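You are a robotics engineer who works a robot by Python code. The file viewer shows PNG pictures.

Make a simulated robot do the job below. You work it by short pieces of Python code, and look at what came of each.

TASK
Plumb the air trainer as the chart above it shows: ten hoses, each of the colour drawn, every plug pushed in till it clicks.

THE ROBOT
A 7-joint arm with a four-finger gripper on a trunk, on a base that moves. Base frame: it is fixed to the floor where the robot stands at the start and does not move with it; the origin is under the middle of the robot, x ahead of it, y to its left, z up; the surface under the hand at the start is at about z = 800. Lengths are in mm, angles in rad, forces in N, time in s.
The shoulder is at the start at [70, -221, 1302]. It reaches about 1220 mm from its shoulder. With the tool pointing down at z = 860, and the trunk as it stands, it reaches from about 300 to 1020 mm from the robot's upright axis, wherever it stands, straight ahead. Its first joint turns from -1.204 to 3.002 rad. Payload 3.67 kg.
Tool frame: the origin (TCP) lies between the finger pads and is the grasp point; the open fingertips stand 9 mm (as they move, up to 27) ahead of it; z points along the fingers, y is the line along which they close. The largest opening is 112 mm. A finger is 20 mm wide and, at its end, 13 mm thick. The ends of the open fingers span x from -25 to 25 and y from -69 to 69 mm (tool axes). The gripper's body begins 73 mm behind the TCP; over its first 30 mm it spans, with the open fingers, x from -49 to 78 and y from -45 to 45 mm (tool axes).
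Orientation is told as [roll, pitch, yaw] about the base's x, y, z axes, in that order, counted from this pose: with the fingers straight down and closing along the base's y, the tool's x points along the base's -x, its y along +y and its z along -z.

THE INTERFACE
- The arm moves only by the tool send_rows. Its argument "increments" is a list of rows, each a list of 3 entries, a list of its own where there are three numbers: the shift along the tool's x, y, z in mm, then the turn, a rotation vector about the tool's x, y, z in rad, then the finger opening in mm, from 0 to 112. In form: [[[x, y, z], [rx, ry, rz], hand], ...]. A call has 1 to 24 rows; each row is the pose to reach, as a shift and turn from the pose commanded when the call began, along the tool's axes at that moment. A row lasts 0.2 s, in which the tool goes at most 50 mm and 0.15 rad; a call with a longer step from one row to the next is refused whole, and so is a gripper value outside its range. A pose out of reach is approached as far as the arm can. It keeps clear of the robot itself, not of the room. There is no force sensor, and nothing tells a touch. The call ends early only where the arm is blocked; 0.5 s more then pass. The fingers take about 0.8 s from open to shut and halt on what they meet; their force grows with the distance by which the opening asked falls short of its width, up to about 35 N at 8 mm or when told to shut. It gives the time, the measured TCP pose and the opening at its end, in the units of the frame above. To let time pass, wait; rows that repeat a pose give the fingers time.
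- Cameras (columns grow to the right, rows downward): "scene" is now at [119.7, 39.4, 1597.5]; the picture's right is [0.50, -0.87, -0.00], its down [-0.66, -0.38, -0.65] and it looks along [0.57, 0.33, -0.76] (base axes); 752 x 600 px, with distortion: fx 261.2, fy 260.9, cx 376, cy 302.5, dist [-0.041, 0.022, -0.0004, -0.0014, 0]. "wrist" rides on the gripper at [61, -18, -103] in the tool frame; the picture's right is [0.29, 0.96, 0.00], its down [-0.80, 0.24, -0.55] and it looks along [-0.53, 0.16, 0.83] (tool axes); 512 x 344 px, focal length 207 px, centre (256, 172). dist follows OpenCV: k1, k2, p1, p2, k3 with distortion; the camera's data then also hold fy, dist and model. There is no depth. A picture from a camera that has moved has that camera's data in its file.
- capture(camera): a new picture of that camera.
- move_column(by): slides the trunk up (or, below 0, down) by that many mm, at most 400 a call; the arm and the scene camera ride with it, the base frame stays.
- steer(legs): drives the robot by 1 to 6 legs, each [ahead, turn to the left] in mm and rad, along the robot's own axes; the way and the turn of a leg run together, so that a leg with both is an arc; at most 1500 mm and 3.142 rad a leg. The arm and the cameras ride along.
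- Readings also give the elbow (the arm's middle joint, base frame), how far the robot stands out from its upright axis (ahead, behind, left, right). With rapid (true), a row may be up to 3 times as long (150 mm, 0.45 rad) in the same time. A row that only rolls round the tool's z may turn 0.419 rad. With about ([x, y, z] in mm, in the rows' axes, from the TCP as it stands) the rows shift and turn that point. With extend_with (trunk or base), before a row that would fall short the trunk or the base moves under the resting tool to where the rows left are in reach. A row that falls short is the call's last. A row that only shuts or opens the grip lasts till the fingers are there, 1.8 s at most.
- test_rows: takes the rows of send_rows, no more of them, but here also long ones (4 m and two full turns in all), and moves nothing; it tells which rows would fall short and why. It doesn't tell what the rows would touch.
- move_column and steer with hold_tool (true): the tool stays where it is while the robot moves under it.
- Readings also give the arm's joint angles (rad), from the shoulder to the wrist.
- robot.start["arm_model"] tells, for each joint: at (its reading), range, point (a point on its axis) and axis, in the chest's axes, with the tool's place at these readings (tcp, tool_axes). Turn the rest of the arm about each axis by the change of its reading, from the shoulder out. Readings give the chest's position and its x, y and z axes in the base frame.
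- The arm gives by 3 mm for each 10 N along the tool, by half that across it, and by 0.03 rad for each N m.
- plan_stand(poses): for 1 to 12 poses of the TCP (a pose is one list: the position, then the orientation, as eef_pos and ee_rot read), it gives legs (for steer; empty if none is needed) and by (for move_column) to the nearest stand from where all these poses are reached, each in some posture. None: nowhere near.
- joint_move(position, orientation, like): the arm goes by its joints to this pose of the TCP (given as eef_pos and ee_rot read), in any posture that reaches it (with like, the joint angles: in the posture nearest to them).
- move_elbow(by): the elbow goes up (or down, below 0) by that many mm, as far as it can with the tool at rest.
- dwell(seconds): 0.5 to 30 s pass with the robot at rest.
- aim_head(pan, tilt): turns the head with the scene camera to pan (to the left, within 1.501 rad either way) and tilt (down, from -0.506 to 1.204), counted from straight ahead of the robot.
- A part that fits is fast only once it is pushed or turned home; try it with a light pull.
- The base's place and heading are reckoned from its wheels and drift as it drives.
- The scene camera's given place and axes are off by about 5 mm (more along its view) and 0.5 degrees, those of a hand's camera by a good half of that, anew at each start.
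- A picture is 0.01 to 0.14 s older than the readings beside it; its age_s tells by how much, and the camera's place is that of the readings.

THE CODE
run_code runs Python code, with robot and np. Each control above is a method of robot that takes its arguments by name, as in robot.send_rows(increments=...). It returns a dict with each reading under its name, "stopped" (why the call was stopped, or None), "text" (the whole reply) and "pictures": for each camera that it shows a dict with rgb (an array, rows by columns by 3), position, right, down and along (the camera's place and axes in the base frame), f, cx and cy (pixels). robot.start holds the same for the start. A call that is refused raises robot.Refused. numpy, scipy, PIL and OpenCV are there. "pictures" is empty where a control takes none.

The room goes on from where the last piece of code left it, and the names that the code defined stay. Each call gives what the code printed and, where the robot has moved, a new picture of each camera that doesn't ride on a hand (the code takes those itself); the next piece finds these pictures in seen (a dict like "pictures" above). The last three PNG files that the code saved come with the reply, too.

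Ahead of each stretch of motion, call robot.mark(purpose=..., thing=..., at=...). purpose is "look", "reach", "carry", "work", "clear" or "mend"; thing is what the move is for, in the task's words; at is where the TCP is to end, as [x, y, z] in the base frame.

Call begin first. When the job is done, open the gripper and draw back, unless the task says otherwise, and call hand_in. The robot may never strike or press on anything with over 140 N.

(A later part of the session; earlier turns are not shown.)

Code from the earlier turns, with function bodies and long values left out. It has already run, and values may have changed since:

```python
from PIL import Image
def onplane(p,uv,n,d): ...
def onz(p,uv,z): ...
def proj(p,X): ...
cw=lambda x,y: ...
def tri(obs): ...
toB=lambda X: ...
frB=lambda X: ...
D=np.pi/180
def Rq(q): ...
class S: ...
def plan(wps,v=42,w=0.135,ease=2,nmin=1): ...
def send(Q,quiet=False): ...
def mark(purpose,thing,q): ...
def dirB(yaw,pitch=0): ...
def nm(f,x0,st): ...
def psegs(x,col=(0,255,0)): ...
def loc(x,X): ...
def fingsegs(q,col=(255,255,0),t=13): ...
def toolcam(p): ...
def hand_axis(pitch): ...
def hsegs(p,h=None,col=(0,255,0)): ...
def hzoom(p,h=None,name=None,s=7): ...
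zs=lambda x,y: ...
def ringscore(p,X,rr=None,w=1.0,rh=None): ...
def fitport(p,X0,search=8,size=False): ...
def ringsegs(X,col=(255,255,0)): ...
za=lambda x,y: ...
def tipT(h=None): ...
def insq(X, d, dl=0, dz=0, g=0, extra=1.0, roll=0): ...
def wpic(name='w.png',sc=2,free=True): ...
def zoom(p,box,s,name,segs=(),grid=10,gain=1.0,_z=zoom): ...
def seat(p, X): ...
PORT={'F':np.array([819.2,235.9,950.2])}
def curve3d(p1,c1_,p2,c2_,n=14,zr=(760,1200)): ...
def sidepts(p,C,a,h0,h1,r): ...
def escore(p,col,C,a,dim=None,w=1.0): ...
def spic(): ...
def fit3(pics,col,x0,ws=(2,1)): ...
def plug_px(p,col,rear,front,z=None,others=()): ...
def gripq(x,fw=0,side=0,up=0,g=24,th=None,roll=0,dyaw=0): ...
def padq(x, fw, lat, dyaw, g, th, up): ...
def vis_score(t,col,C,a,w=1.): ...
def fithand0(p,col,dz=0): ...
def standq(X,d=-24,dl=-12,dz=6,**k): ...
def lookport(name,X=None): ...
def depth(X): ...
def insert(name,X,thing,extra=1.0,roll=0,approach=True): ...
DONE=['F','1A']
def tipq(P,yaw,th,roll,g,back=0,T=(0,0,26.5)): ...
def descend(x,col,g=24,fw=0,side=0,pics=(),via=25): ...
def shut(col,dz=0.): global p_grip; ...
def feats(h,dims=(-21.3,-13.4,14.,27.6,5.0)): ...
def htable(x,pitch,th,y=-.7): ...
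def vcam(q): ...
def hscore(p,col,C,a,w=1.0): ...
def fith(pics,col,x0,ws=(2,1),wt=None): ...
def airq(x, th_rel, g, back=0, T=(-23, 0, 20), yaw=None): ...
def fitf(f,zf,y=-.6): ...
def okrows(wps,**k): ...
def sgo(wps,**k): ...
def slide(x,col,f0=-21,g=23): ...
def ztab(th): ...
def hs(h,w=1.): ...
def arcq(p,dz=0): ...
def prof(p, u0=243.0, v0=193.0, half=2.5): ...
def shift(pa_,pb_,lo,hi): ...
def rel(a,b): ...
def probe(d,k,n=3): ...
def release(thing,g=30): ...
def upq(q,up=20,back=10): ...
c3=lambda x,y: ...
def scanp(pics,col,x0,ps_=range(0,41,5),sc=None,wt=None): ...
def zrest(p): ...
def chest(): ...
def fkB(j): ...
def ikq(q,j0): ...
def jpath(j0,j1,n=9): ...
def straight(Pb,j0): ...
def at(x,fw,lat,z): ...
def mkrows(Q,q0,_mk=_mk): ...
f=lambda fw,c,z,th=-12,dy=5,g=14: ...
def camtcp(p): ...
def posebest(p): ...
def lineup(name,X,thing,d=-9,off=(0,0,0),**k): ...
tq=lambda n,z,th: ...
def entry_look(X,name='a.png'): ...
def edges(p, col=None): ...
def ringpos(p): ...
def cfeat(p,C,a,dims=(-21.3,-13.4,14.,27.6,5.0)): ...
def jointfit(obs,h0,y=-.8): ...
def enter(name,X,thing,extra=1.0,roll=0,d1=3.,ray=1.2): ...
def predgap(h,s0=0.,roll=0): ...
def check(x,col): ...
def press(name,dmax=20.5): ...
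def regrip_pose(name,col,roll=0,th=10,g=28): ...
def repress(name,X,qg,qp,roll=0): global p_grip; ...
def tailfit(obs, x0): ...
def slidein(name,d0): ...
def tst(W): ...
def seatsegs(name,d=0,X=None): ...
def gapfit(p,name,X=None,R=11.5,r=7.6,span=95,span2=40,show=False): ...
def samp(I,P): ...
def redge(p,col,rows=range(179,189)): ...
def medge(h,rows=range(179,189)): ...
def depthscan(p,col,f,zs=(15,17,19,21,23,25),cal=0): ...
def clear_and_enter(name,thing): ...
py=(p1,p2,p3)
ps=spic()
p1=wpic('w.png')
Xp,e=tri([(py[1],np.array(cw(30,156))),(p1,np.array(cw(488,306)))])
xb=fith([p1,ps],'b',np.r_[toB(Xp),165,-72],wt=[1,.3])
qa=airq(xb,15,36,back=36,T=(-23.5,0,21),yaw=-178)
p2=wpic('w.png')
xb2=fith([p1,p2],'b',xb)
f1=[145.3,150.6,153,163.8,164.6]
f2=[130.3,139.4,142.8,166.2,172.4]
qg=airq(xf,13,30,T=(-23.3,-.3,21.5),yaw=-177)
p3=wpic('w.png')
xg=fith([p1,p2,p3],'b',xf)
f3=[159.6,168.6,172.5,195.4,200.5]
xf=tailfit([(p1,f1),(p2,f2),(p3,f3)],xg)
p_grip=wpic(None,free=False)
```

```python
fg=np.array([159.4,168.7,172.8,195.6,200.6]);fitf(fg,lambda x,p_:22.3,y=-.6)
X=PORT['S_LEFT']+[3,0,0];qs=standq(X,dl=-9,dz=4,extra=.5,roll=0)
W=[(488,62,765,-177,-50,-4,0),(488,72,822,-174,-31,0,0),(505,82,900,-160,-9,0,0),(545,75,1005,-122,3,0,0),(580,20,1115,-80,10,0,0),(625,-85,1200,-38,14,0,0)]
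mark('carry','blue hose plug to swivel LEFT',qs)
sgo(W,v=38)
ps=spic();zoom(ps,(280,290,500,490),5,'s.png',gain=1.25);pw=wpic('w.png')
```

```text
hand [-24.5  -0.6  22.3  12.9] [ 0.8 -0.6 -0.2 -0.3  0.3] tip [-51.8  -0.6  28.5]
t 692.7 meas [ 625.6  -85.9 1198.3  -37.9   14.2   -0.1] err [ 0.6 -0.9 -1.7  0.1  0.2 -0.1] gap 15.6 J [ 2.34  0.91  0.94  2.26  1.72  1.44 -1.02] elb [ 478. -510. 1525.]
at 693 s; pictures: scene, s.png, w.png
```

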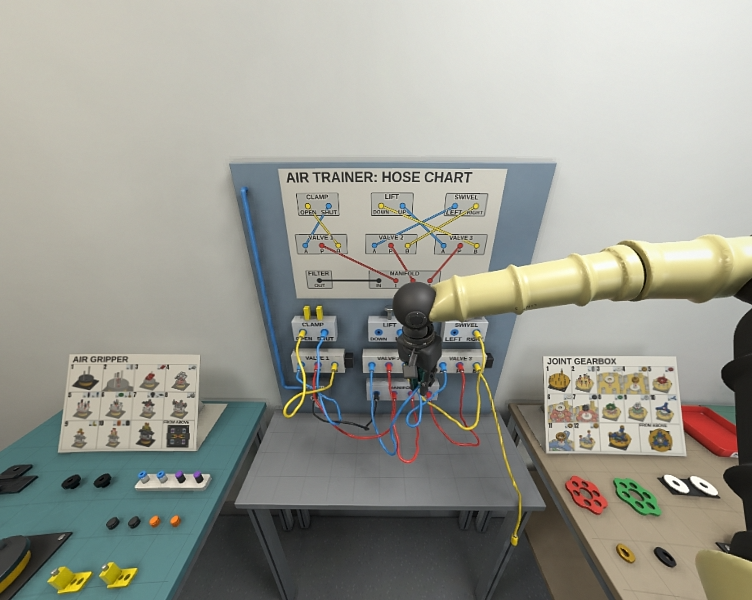

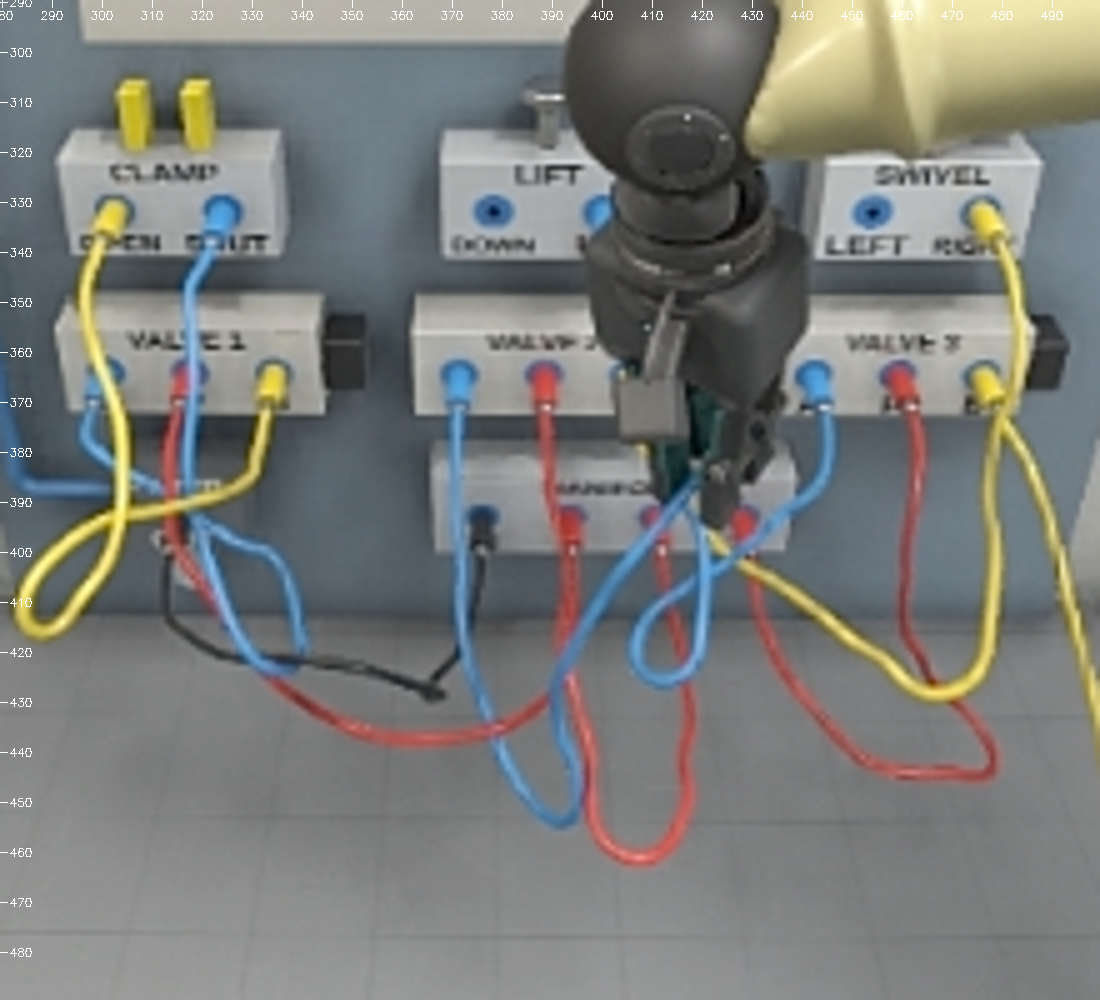

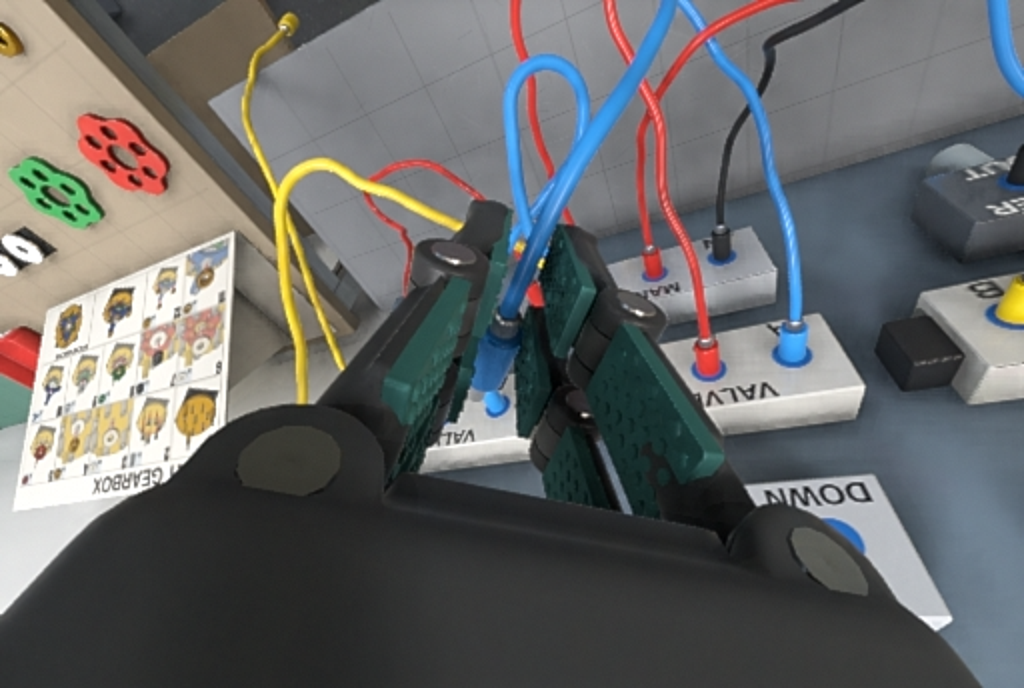

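```python
sgo([(672,-185,1222,-10,14,0,0),qs],v=28)
p,X2,X3=lookport('S_LEFT',X)
ps=spic();zoom(ps,(280,290,500,490),5,'s.png',gain=1.25);
```

```text
t 695.0 meas [ 746.  -219.2 1220.7    0.4   13.1   -0.2] err [ 1.8  1.2  1.1  0.1 -0.3 -0.2] gap 15.6 J [ 2.36  1.18  0.92  2.04  1.66  1.41 -2.12] elb [ 412. -610. 1443.] 
S_LEFT prior [ 825.2 -211.7 1199.8] on face [ 825.2 -211.6 1199.5] on row [ 824.7 -211.6 1199.8] score 107
hand shift [-0.4  0.3  2.4] 30
at 695 s; pictures: scene, w.png, a.png, s.png
```

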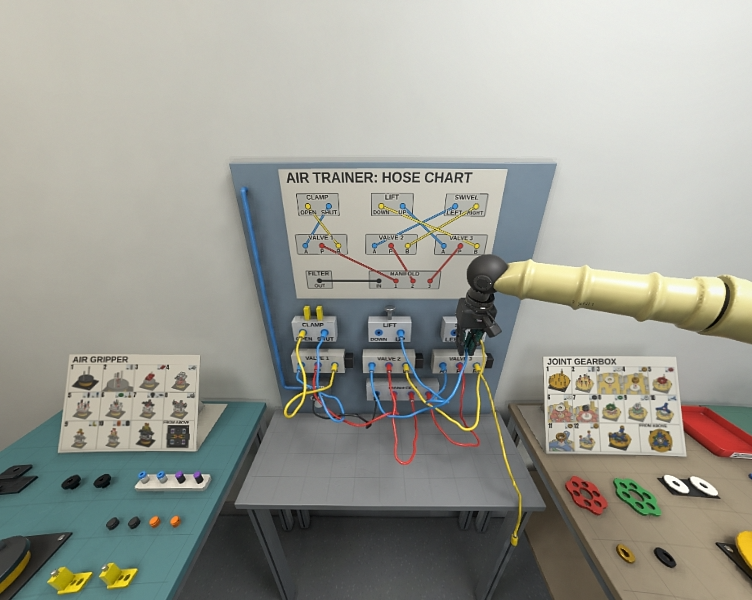

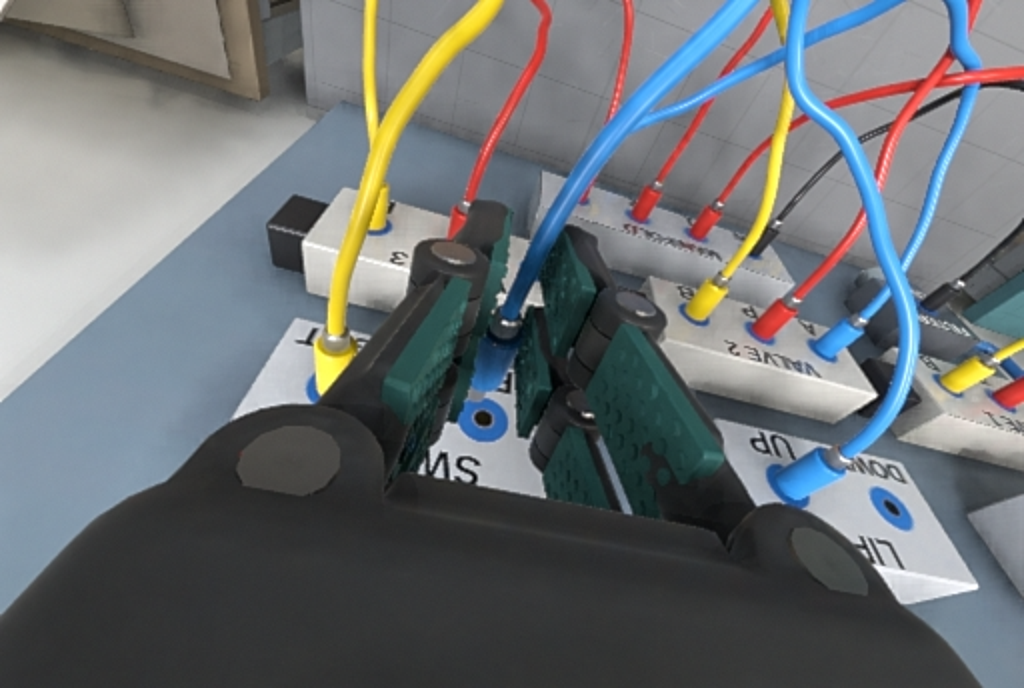

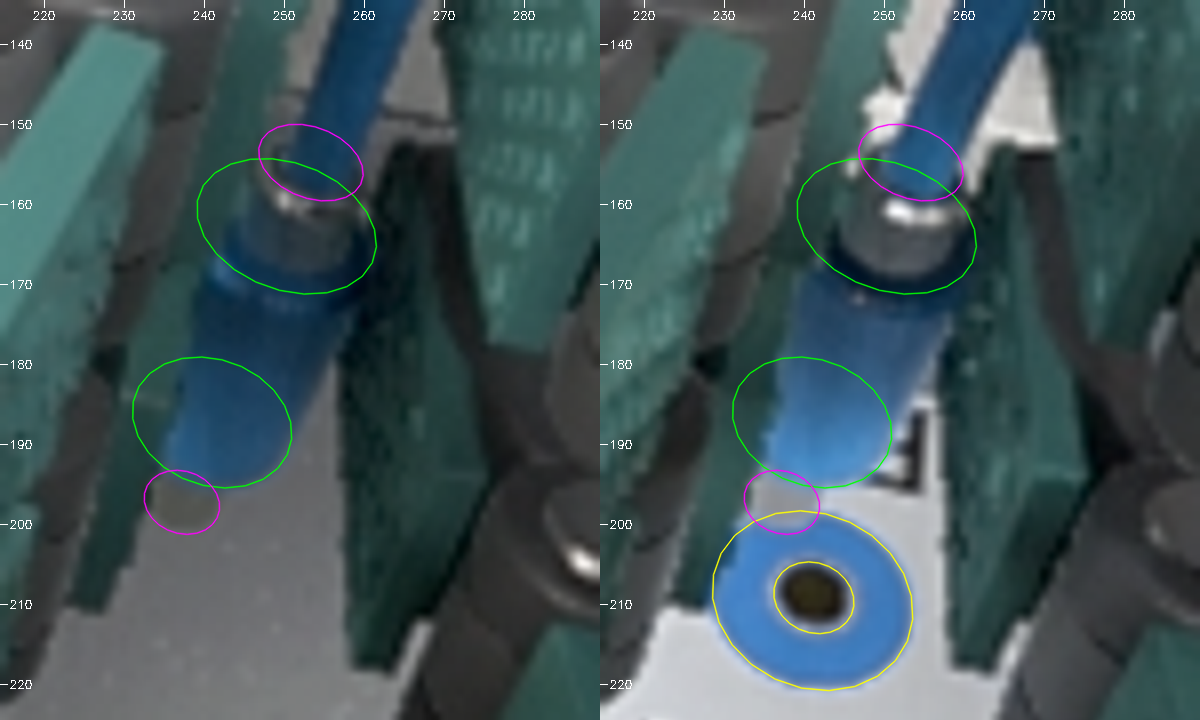

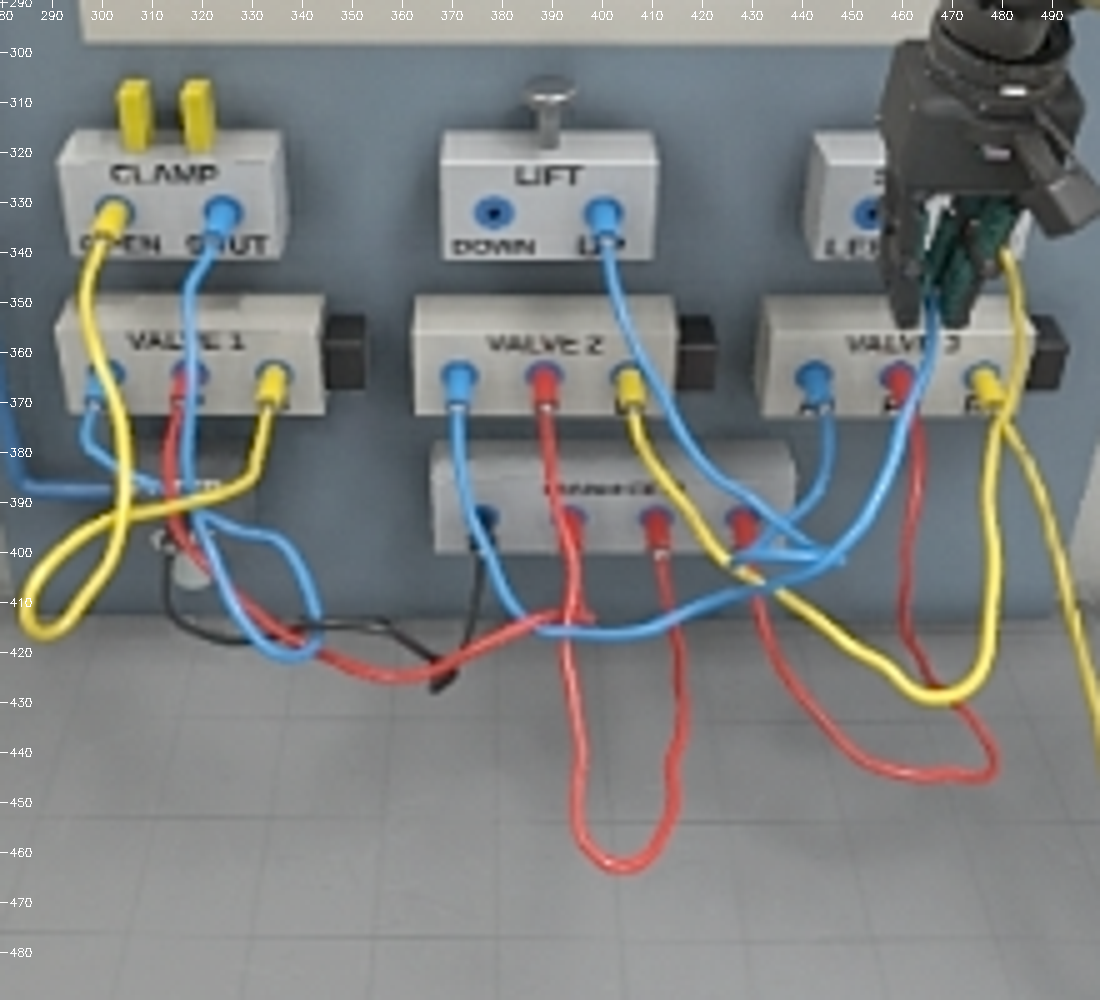

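```python
pSL=p
X=np.array([824.9,-211.6,1199.6])
enter('S_LEFT',X,'blue hose plug into swivel LEFT',extra=1.0,roll=0,d1=3.,ray=1.0);
```

```text
ring on axis at depth 1.2 miss px [-0.2 -0.1] score 31 seat (np.float64(2.5), np.float64(47.2)) arm depth [ 2.6  0.7 -1.5] cam [ 2.2  0.9 -1.3] tilt err -0.24
at 697 s; pictures: scene, a.png
```

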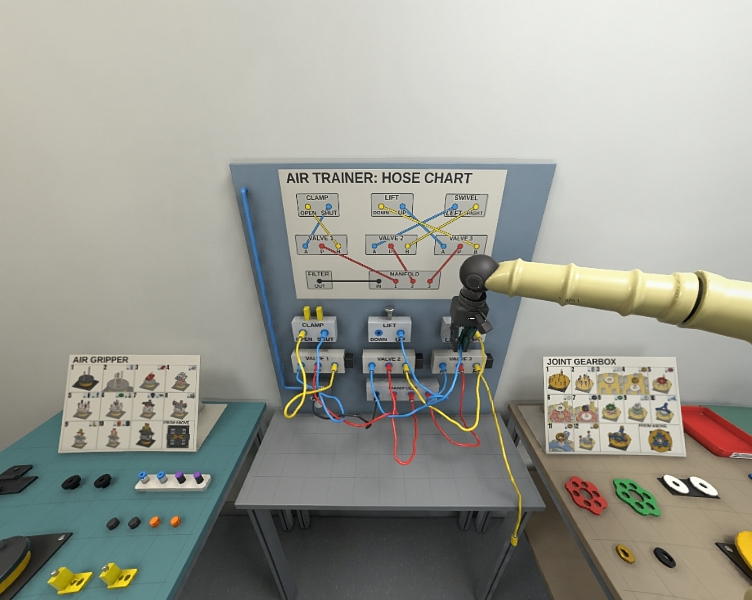

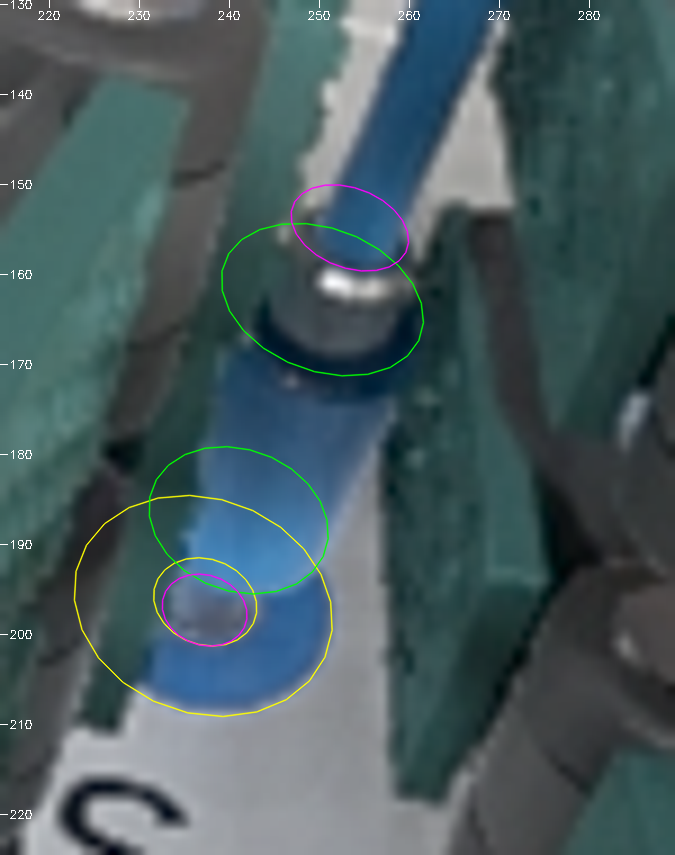

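```python
S.X=X=X+[.7,0,0]
r=slidein('S_LEFT',2.6);print(r,[gapfit(pp,'S_LEFT') for pp in S.pics[-2:]])
```

```text
seat 2.5 -> 4.2 arm [ 4.9  1.3 -0.6] tilt err -0.36
ring on axis at depth 3.1 miss px [-0.2 -0.1] score 23 seat (np.float64(4.2), np.float64(42.8)) arm depth [ 4.9  1.3 -0.6] cam [ 4.2  0.3 -0.5] tilt err -0.36
False [(np.float64(3.55), array([0.7, 0.7]), np.float64(0.14)), (np.float64(3.62), array([0.7, 0.7]), np.float64(0.15))]
at 697 s; pictures: scene, a.png
```

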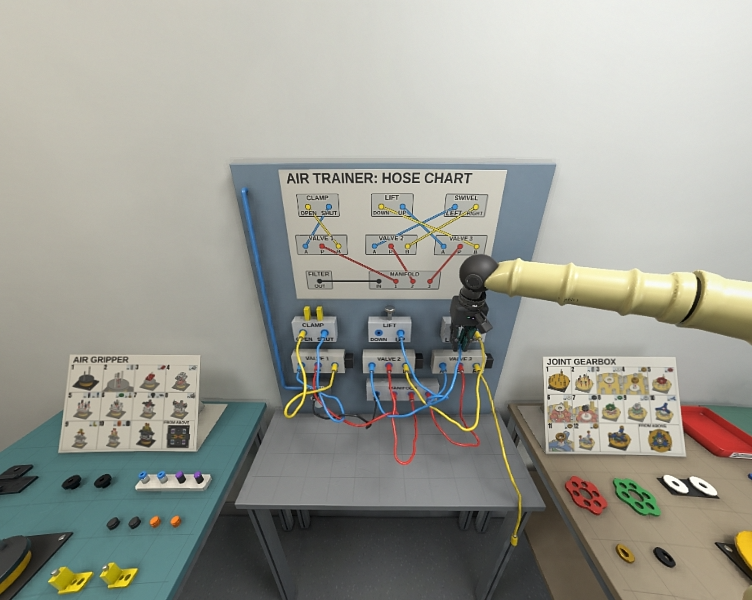

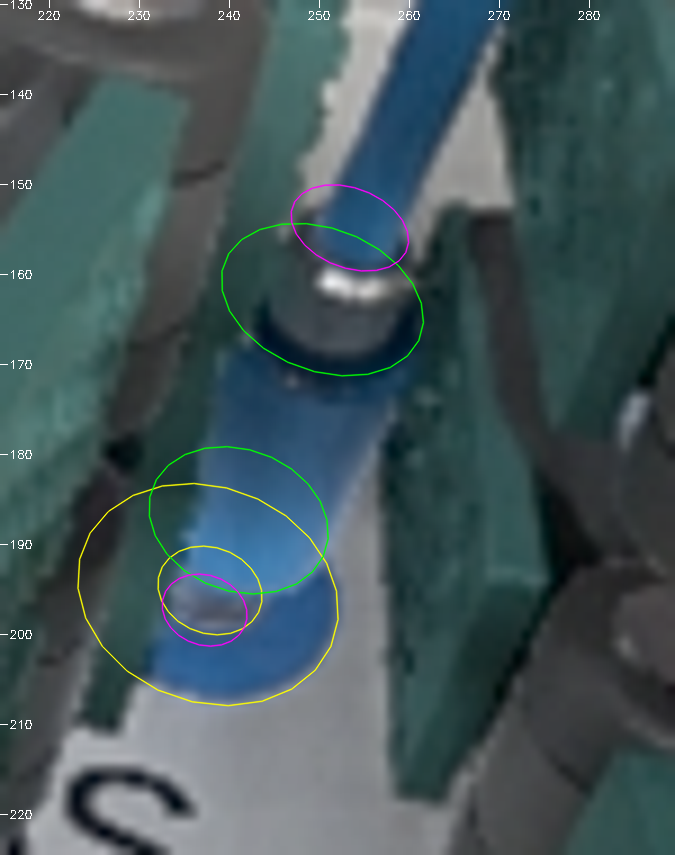

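```python
S.X=X=X+[0,.3,-.3]
r=slidein('S_LEFT',5.3);print(r,[gapfit(pp,'S_LEFT') for pp in S.pics[-2:]])
```

```text
seat 4.2 -> 7.3 arm [ 7.9  0.8 -1.6] tilt err -0.24
pressed: tip at [14.7  0.7 -1. ] seat 13.7 edges [ 8.32 13.05  4.73] tilt err -0.9
more: tip at [14.8  0.6 -1.3] edges [ 8.29 13.02  4.73] tilt err -1.0
pulled to 13.1 : tip at [14.4 -1.  -1.7] edges [ 8.35 13.32  4.97] moved px 0.24
HOLDS port est [ 827.7 -211.5 1197.9]
True [(np.float64(-0.11), array([0.7, 0.4]), np.float64(0.16)), (np.float64(0.15), array([-0.8, -0.5]), np.float64(0.16))]
at 701 s; pictures: scene, a.png
```

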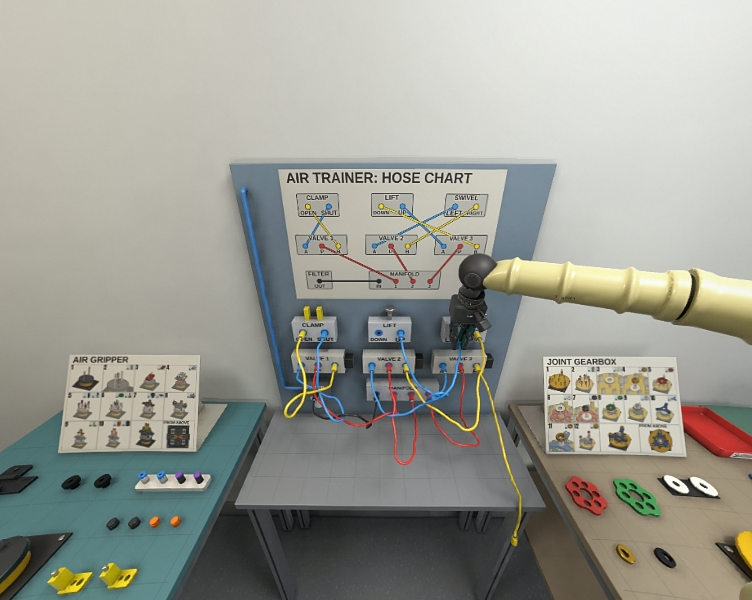

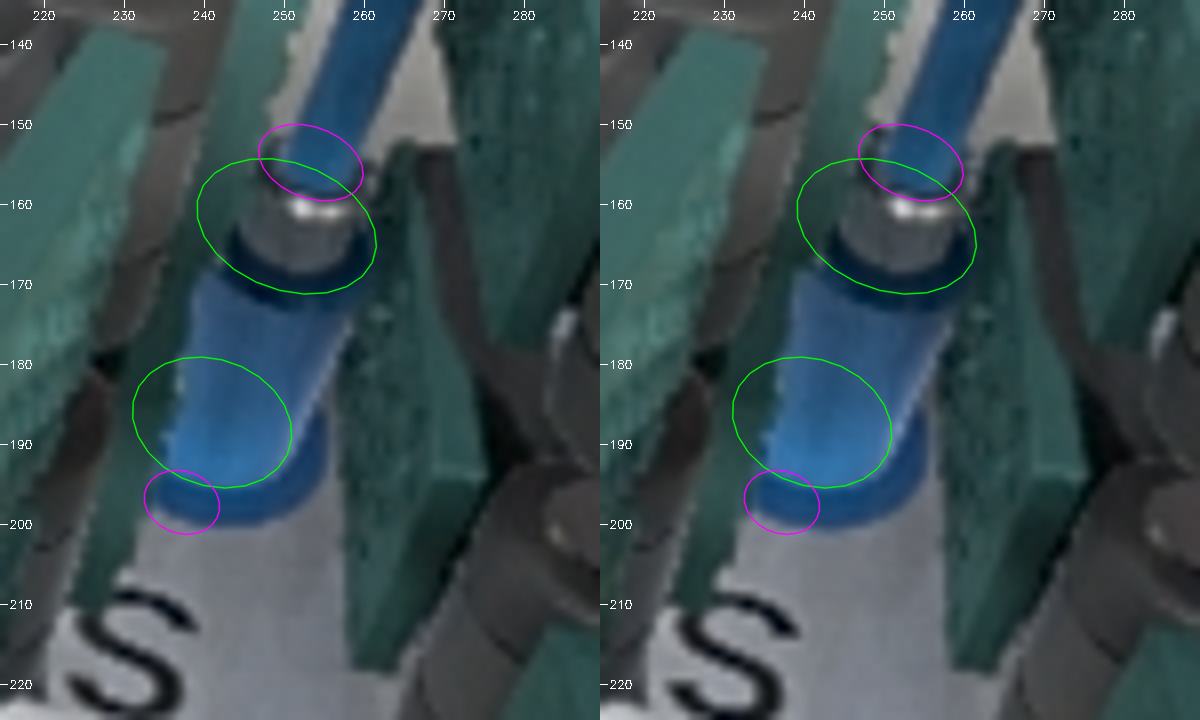

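```python
DONE.append('S_LEFT')
ps=spic()
print([toB(onz(ps,uv,800)).round(0) for uv in((512,405),(560,500),(600,570))],[toB(onplane(ps,(514,541),frB([1,0,0]),n_)).round(0) for n_ in(500,520,540)])
L=-375
q=release('blue hose plug in swivel LEFT',g=28)
W=[upq(q,up=30),(680,-230,1275,-22,9,0,28),(575,-295,1200,-72,2,0,30),(520,-365,1010,-135,0,0,34),(492,L-5,870,-170,-12,0,36),(476,L,795,-182,-36,0,36)]
tst(W)
mark('reach','yellow hose, free plug',(505,L,715))
sgo(W)
p1=wpic('w.png')
```

```text
[array([ 913., -532.,  800.]), array([ 567., -510.,  800.]), array([ 427., -509.,  800.])] [array([ 500., -362.,  731.]), array([ 520., -384.,  680.]), array([ 540., -406.,  628.])]
every row is in reach
t 709.0 meas [ 475.8 -376.5  794.6 -181.8  -35.8    0.3] err [-0.2 -1.5 -0.4  0.2  0.2  0.3] gap 34.8 J [2.2  2.4  0.34 2.4  0.27 0.98 0.78] elb [ -59. -617. 1051.]
at 709 s; pictures: scene, w.png
```

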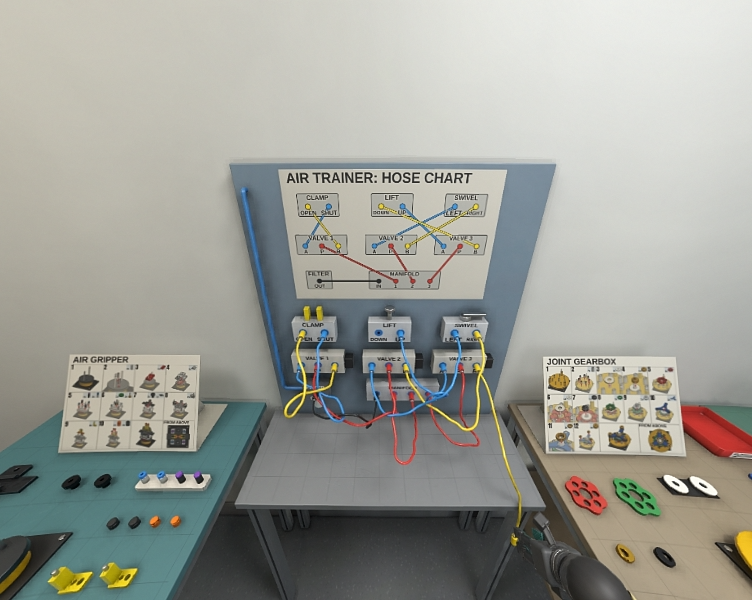

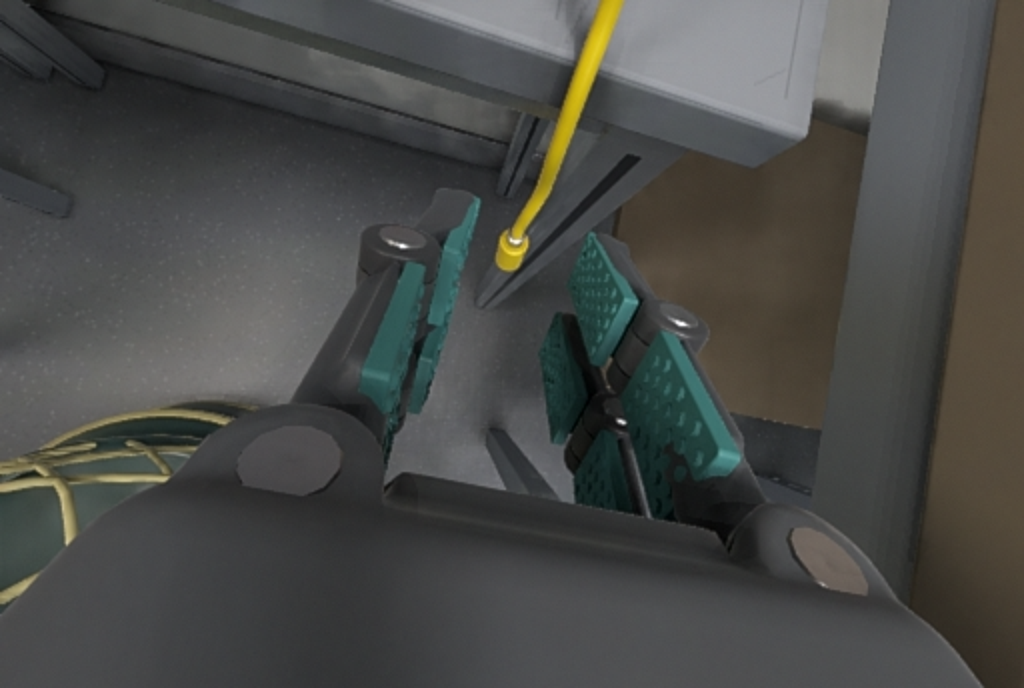

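```python
p0=[pp for pp in S.pics if abs(pp['q'][2]-1430)<5 and abs(pp['q'][1]+300)<5][-1]
for uv in((110,0),(130,80),(160,165),(195,245),(370,185)): print(uv,toB(onz(p0,cw(*uv),800)).round(0))
for uv in((890,0),(815,500),(1000,0),(920,560)): print(uv,toB(onz(p1,cw(*uv),800)).round(0))
Xp,e=tri([(p1,np.array(cw(510,254))),(ps,np.array((514,541.)))]);print(toB(Xp).round(1),e)
xy=fith([p1,ps],'y',np.r_[toB(Xp),180,-78],wt=[1,.5])
qa=airq(xy,15,36,back=36,T=(-23.5,0,21),yaw=-182);qg=airq(xy,13,30,T=(-23.3,-.3,21.5),yaw=-182);print(qa.round(1))
print(robot.test_rows(increments=mkrows(plan([qa,qg]),S.q))['text'])
j=np.array(S.r['joint angles'])
for q_ in(qa,qg):
    j,e,m=ikq(np.array(q_,float),j);print(j.round(2),np.round(e,2),round(m,2),toB(fkB(j)[2][3]).round(0),toB(fkB(j)[2][5]).round(0))
Image.fromarray(p0['rgb']).resize((1024,688)).save('a.png')
```

```text
(110, 0) [  244. -1063.   800.]
(130, 80) [  237. -1265.   800.]
(160, 165) [  248. -1590.   800.]
(195, 245) [  291. -2122.   800.]
(370, 185) [  744. -1205.   800.]
(890, 0) [ 613. -479.  800.]
(815, 500) [ 443. -481.  800.]
(1000, 0) [ 629. -524.  800.]
(920, 560) [ 429. -525.  800.]
[ 526.5 -385.5  673.3] [array([0.4, 3.5]), array([-1. , -1.8])]
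plugh [ 528.6 -384.7  670.7  149.2 -105.5] 46.3
[ 472.5 -377.9  695.3 -183.7  -88.7    7.2   36. ]
every row is in reach
[ 2.41  2.22 -0.4   1.91  1.59 -1.15 -0.93] 0.02 0.34 [  41. -637. 1035.] [ 252. -363.  700.]
[ 2.48  2.23 -0.4   1.87  1.58 -1.12 -0.91] 0.03 0.33 [  55. -630. 1020.] [ 286. -367.  691.]
at 709 s; pictures: scene, a.png
```

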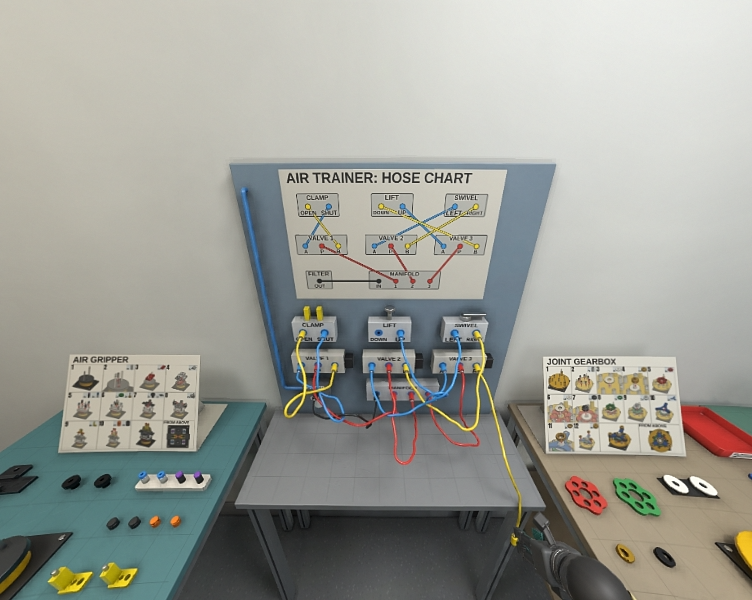

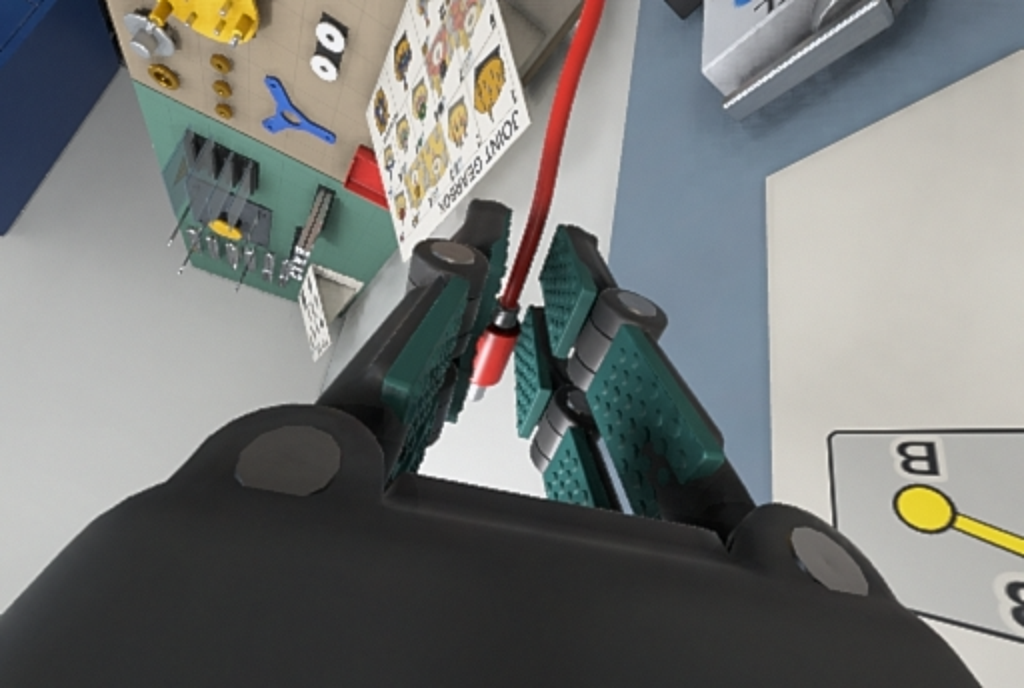

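```python
best=None
for yw,pt in((150,-75),(180,-78),(150,-100),(90,-80),(200,-90)):
    x_=fith([p1,py[1]],'y',np.r_[526,-385,675,yw,pt])
xy=fith([p1,py[1]],'y',np.r_[526,-385,675,150,-90])
ims=[]
for pp in(p1,py[1],ps):
    u=proj(pp,frB(xy[:3])).round().astype(int);ims.append(zoom(pp,(u[0]-25,u[1]-25,u[0]+20,u[1]+20),10,None,psegs(xy),gain=1.2))
Image.fromarray(np.hstack(ims)).save('a.png')
def boxd(P): 
    lo=np.array([225,-1300,720]);hi=np.array([900,-505,802]);return np.linalg.norm(np.maximum(np.maximum(lo-P,P-hi),0),axis=-1)
SH=np.array([124,-196,1302.]);pts=fkB(np.array(S.r['joint angles']))[2];E0=toB(np.array(S.r['elbow']));W0=toB(pts[5]);LU=np.linalg.norm(E0-SH);LF=np.linalg.norm(E0-W0);print(LU,LF,W0.round(0))
def elbows(q):
    Wr=q[:3]-toB(Rq(q)[:,2])*221.5;d=Wr-SH;L_=np.linalg.norm(d);d/=L_;a=(LU**2-LF**2+L_**2)/(2*L_);r=np.sqrt(LU**2-a*a)
    u=np.array([0,-1,0.]);u-=d*(u@d);u/=np.linalg.norm(u);v=np.cross(d,u)
    return Wr,[SH+a*d+r*(np.cos(t*D)*u+np.sin(t*D)*v) for t in range(-60,61,15)]
for yw in(-182,-200,-215):
    q_=airq(xy,16,36,back=20,T=(-23.5,0,21),yaw=yw);Wr,Es=elbows(q_);print(yw,q_.round(0),Wr.round(0))
    print('  ',[(tuple(E.round(0).astype(int).tolist()),int(boxd(E+(Wr-E)*np.linspace(0,1,40)[:,None]).min())) for E in Es])
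```

```text
plugh [ 531.6 -384.1  674.8  217.6  -82.5] 53.2
plugh [ 531.6 -384.1  674.8  217.6  -82.5] 53.2
plugh [ 528.6 -384.1  674.1  150.8 -108. ] 41.1
plugh [ 531.6 -384.1  674.8   37.6  -97.5] 53.2
plugh [ 528.3 -384.   674.2  149.8 -106. ] 41.3
plugh [ 528.3 -384.   674.2  149.8 -106. ] 41.3
523.1713470659861 481.4054170892794 [ 346. -369.  974.]
-182 [ 488. -378.  699. -184.  -88.    7.   36.] [ 267. -362.  705.]
   [((518, -475, 1101), 110), ((453, -553, 1107), 87), ((371, -612, 1103), 69), ((278, -650, 1091), 56), ((179, -662, 1071), 49), ((83, -650, 1045), 52), ((-6, -612, 1013), 76), ((-80, -553, 978), 104), ((-135, -475, 943), 125)]
-200 [ 490. -368.  698. -201.  -90.    3.   36.] [ 283. -290.  699.]
   [((531, -441, 1083), 162), ((468, -521, 1079), 130), ((388, -582, 1067), 104), ((295, -620, 1048), 85), ((197, -633, 1025), 73), ((100, -620, 997), 75), ((11, -582, 967), 106), ((-65, -521, 938), 147), ((-122, -441, 910), 181)]
-215 [ 494. -361.  698. -215.  -90.   -1.   36.] [ 312. -235.  698.]
   [((546, -412, 1080), 201), ((485, -492, 1066), 161), ((407, -554, 1046), 128), ((317, -592, 1020), 103), ((221, -606, 991), 85), ((125, -592, 961), 81), ((36, -554, 931), 116), ((-40, -492, 903), 166), ((-97, -412, 880), 213)]
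at 709 s; pictures: a.png
```

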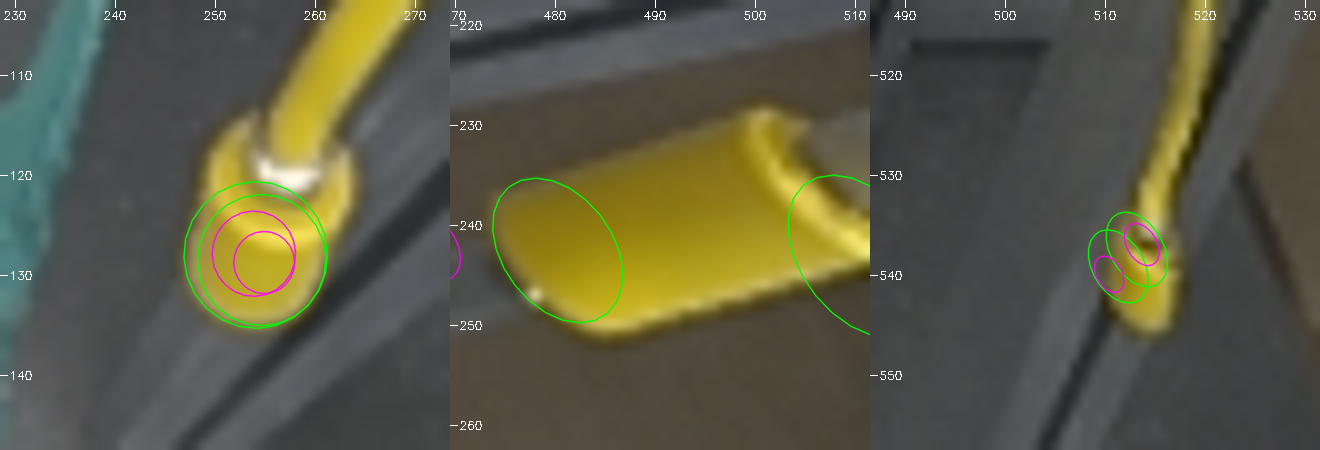

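```python
xy=np.array([531.6,-384.1,674.8,217.6,-82.5])
for yw in(-182,-195,-205):
    q_=airq(xy,17,36,back=20,T=(-23.5,0,21),yaw=yw);Wr,Es=elbows(q_);print(yw,q_.round(0),Wr.round(0))
    print('  ',[(tuple(E.round(0).astype(int).tolist()),int(boxd(E+(Wr-E)*np.linspace(0,1,40)[:,None]).min())) for E in Es])
qa=airq(xy,17,36,back=36,T=(-23.5,0,21),yaw=-203);qg=airq(xy,15,30,T=(-23.3,-.3,21.5),yaw=-203)
print(robot.test_rows(increments=mkrows(plan([qa,qg]),S.q))['text'])
```

```text
-182 [ 503. -380.  712. -182.  -67.    5.   36.] [ 299. -368.  798.]
   [((542, -491, 1194), 129), ((471, -573, 1198), 120), ((383, -636, 1189), 110), ((285, -675, 1168), 102), ((181, -689, 1137), 96), ((81, -675, 1097), 92), ((-9, -636, 1052), 91), ((-84, -573, 1005), 100), ((-138, -491, 958), 116)]
-195 [ 504. -373.  712. -195.  -68.    6.   36.] [ 307. -313.  793.]
   [((554, -467, 1176), 174), ((485, -551, 1171), 157), ((399, -616, 1155), 141), ((301, -657, 1129), 127), ((198, -671, 1096), 116), ((97, -657, 1056), 109), ((5, -616, 1014), 111), ((-71, -551, 972), 130), ((-128, -467, 932), 156)]
-205 [ 506. -368.  711. -205.  -70.    7.   36.] [ 321. -273.  788.]
   [((563, -446, 1166), 204), ((497, -532, 1154), 181), ((413, -598, 1132), 158), ((317, -639, 1101), 140), ((215, -653, 1064), 125), ((115, -639, 1024), 113), ((23, -598, 982), 119), ((-54, -532, 943), 146), ((-112, -446, 908), 182)]
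every row is in reach
at 709 s; pictures: scene
```

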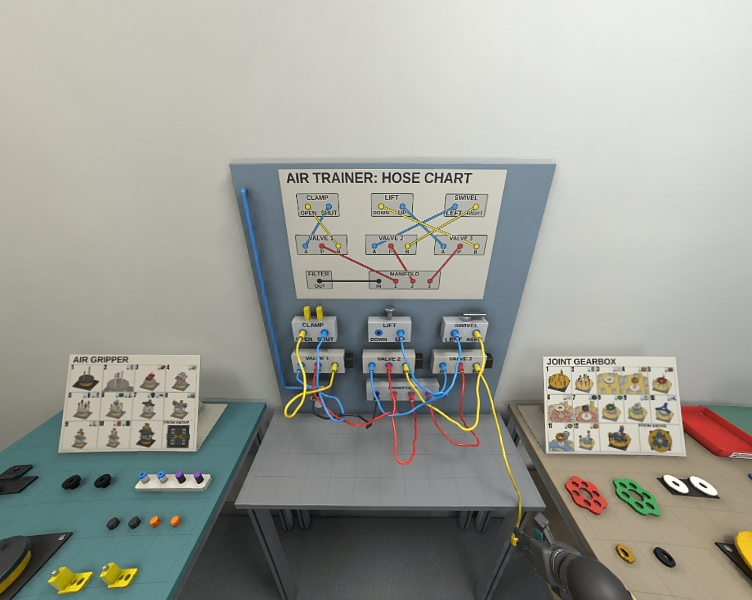

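```python
qa=airq(xy,16,36,back=36,T=(-23.5,0,21),yaw=-197);print(qa.round(1))
sgo([qa],v=30,w=.1)
p2=wpic('w.png')
xy2=fith([p1,p2],'y',xy);print(p2['R'].T@(frB(xy2[:3])-p2['tcp']),p2['R'].T@dirB(xy2[3],xy2[4]))
Image.fromarray(np.hstack([zoom(p2,(225,115,275,185),12,None,gain=1.2),zoom(p1,(238,107,273,142),24,None,gain=1.1)])).save('a.png')
```

```text
[ 489.5 -367.   716.4 -196.5  -69.6    6.1   36. ]
t 710.9 meas [ 489.2 -368.4  716.9 -196.5  -69.6    6.1] err [-0.3 -1.5  0.5  0.   0.  -0. ] gap 34.8 J [ 2.34  2.56 -0.04  2.14 -0.98  0.89  1.58] elb [ -82. -546.  976.] 
plugh [ 532.5 -384.3  673.5  221.5  -82.9] 54.4
[-24.68   -0.678  58.589] [-0.958 -0.001  0.286]
at 711 s; pictures: scene, w.png, a.png
```

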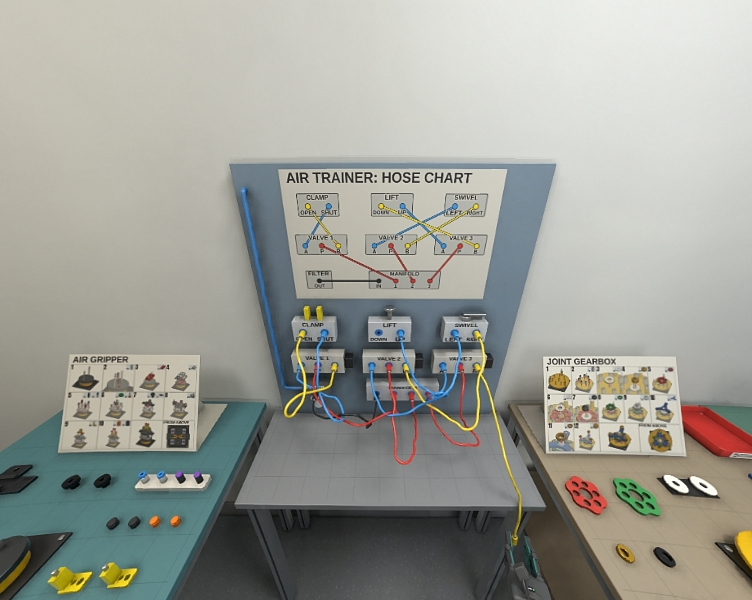

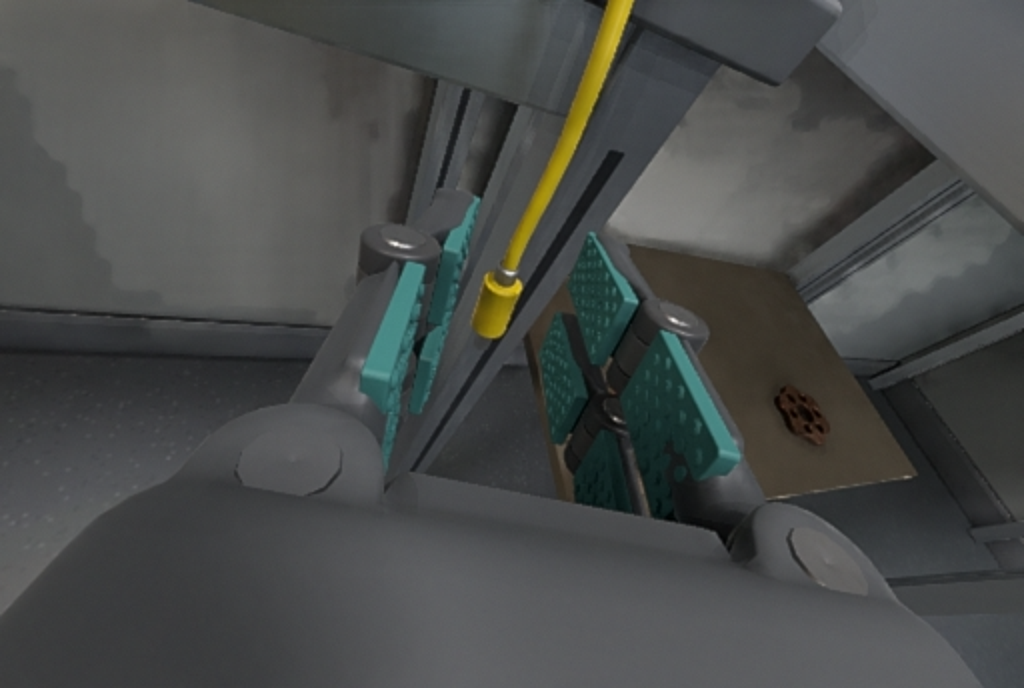

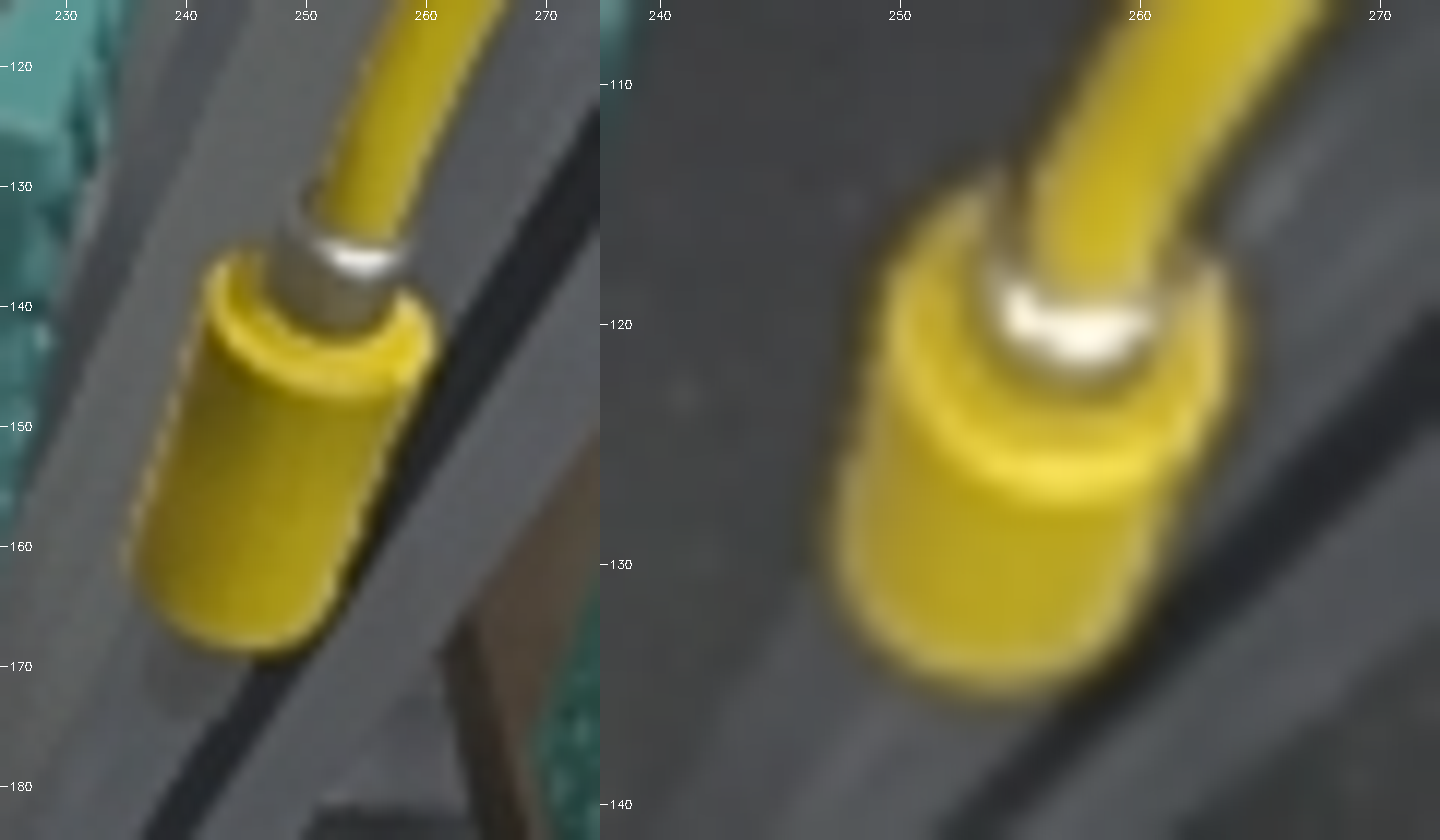

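```python
f1=[118.5,123.0,126.3,135.5,np.nan];f2=[134.6,143.0,146.6,169.0,174.3]
xf=tailfit([(p1,f1),(p2,f2)],xy2)
qg=airq(xf,13,30,T=(-23.3,-.3,21.5),yaw=-197);print(qg.round(1))
print([toB(a_).round(0).tolist() for a_,c in fingsegs(qg)][1::2])
for u1,u2 in(((807,133),(838,5)),((755,166),(778,83)),((690,152),(722,66)),((632,157),(615,152))):
    Xp,e=tri([(p1,np.array(cw(*u1))),(p2,np.array(cw(*u2)))]);print(toB(Xp).round(0),e)
```

```text
in tool [-23.9  59.5  10.8] [ 1.1 -0.4 -0.1 -0.7  0.6 -0.4 -0.5 -0.6  1. ] -> [ 533.7 -384.6  674.  -164.5  -78.7]
[ 524.  -378.9  703.6 -196.   -67.4    6.    30. ]
[[[553.0, -372.0, 696.0], [561.0, -373.0, 715.0], [565.0, -360.0, 713.0], [557.0, -360.0, 695.0], [553.0, -372.0, 696.0]], [[545.0, -401.0, 700.0], [553.0, -401.0, 718.0], [549.0, -414.0, 719.0], [542.0, -414.0, 701.0], [545.0, -401.0, 700.0]]]
[ 557. -454.  802.] [array([-0.7, -1.2]), array([1.3, 0.8])]
[ 557. -455.  779.] [array([-0.3, -0.5]), array([0.6, 0.4])]
[ 556. -429.  777.] [array([-0.4, -0.6]), array([0.7, 0.5])]
[ 574. -425.  732.] [array([-0.2, -0.3]), array([0.4, 0.3])]
at 711 s; pictures: none, as the robot has not moved
```

```python
sgo([qg],v=20)
p3=wpic('w.png');xg=fith([p1,p2,p3],'y',xf);print(p3['R'].T@(frB(xg[:3])-p3['tcp']),p3['R'].T@dirB(xg[3],xg[4]))
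zoom(p3,(220,140,280,215),11,'a.png',gain=1.3);
```

```text
t 712.2 meas [ 523.8 -379.5  703.9 -195.9  -67.4    6.1] err [-0.2 -0.6  0.3  0.1  0.   0.2] gap 29.4 J [ 2.43  2.35 -0.17  2.1  -0.87  1.01  1.68] elb [   8. -609.  997.] 
plugh [ 532.3 -384.4  673.8 -142.   -82.3] 49.0
[-24.312  -0.373  20.649] [-0.951  0.003  0.31 ]
at 712 s; pictures: scene, w.png, a.png
```

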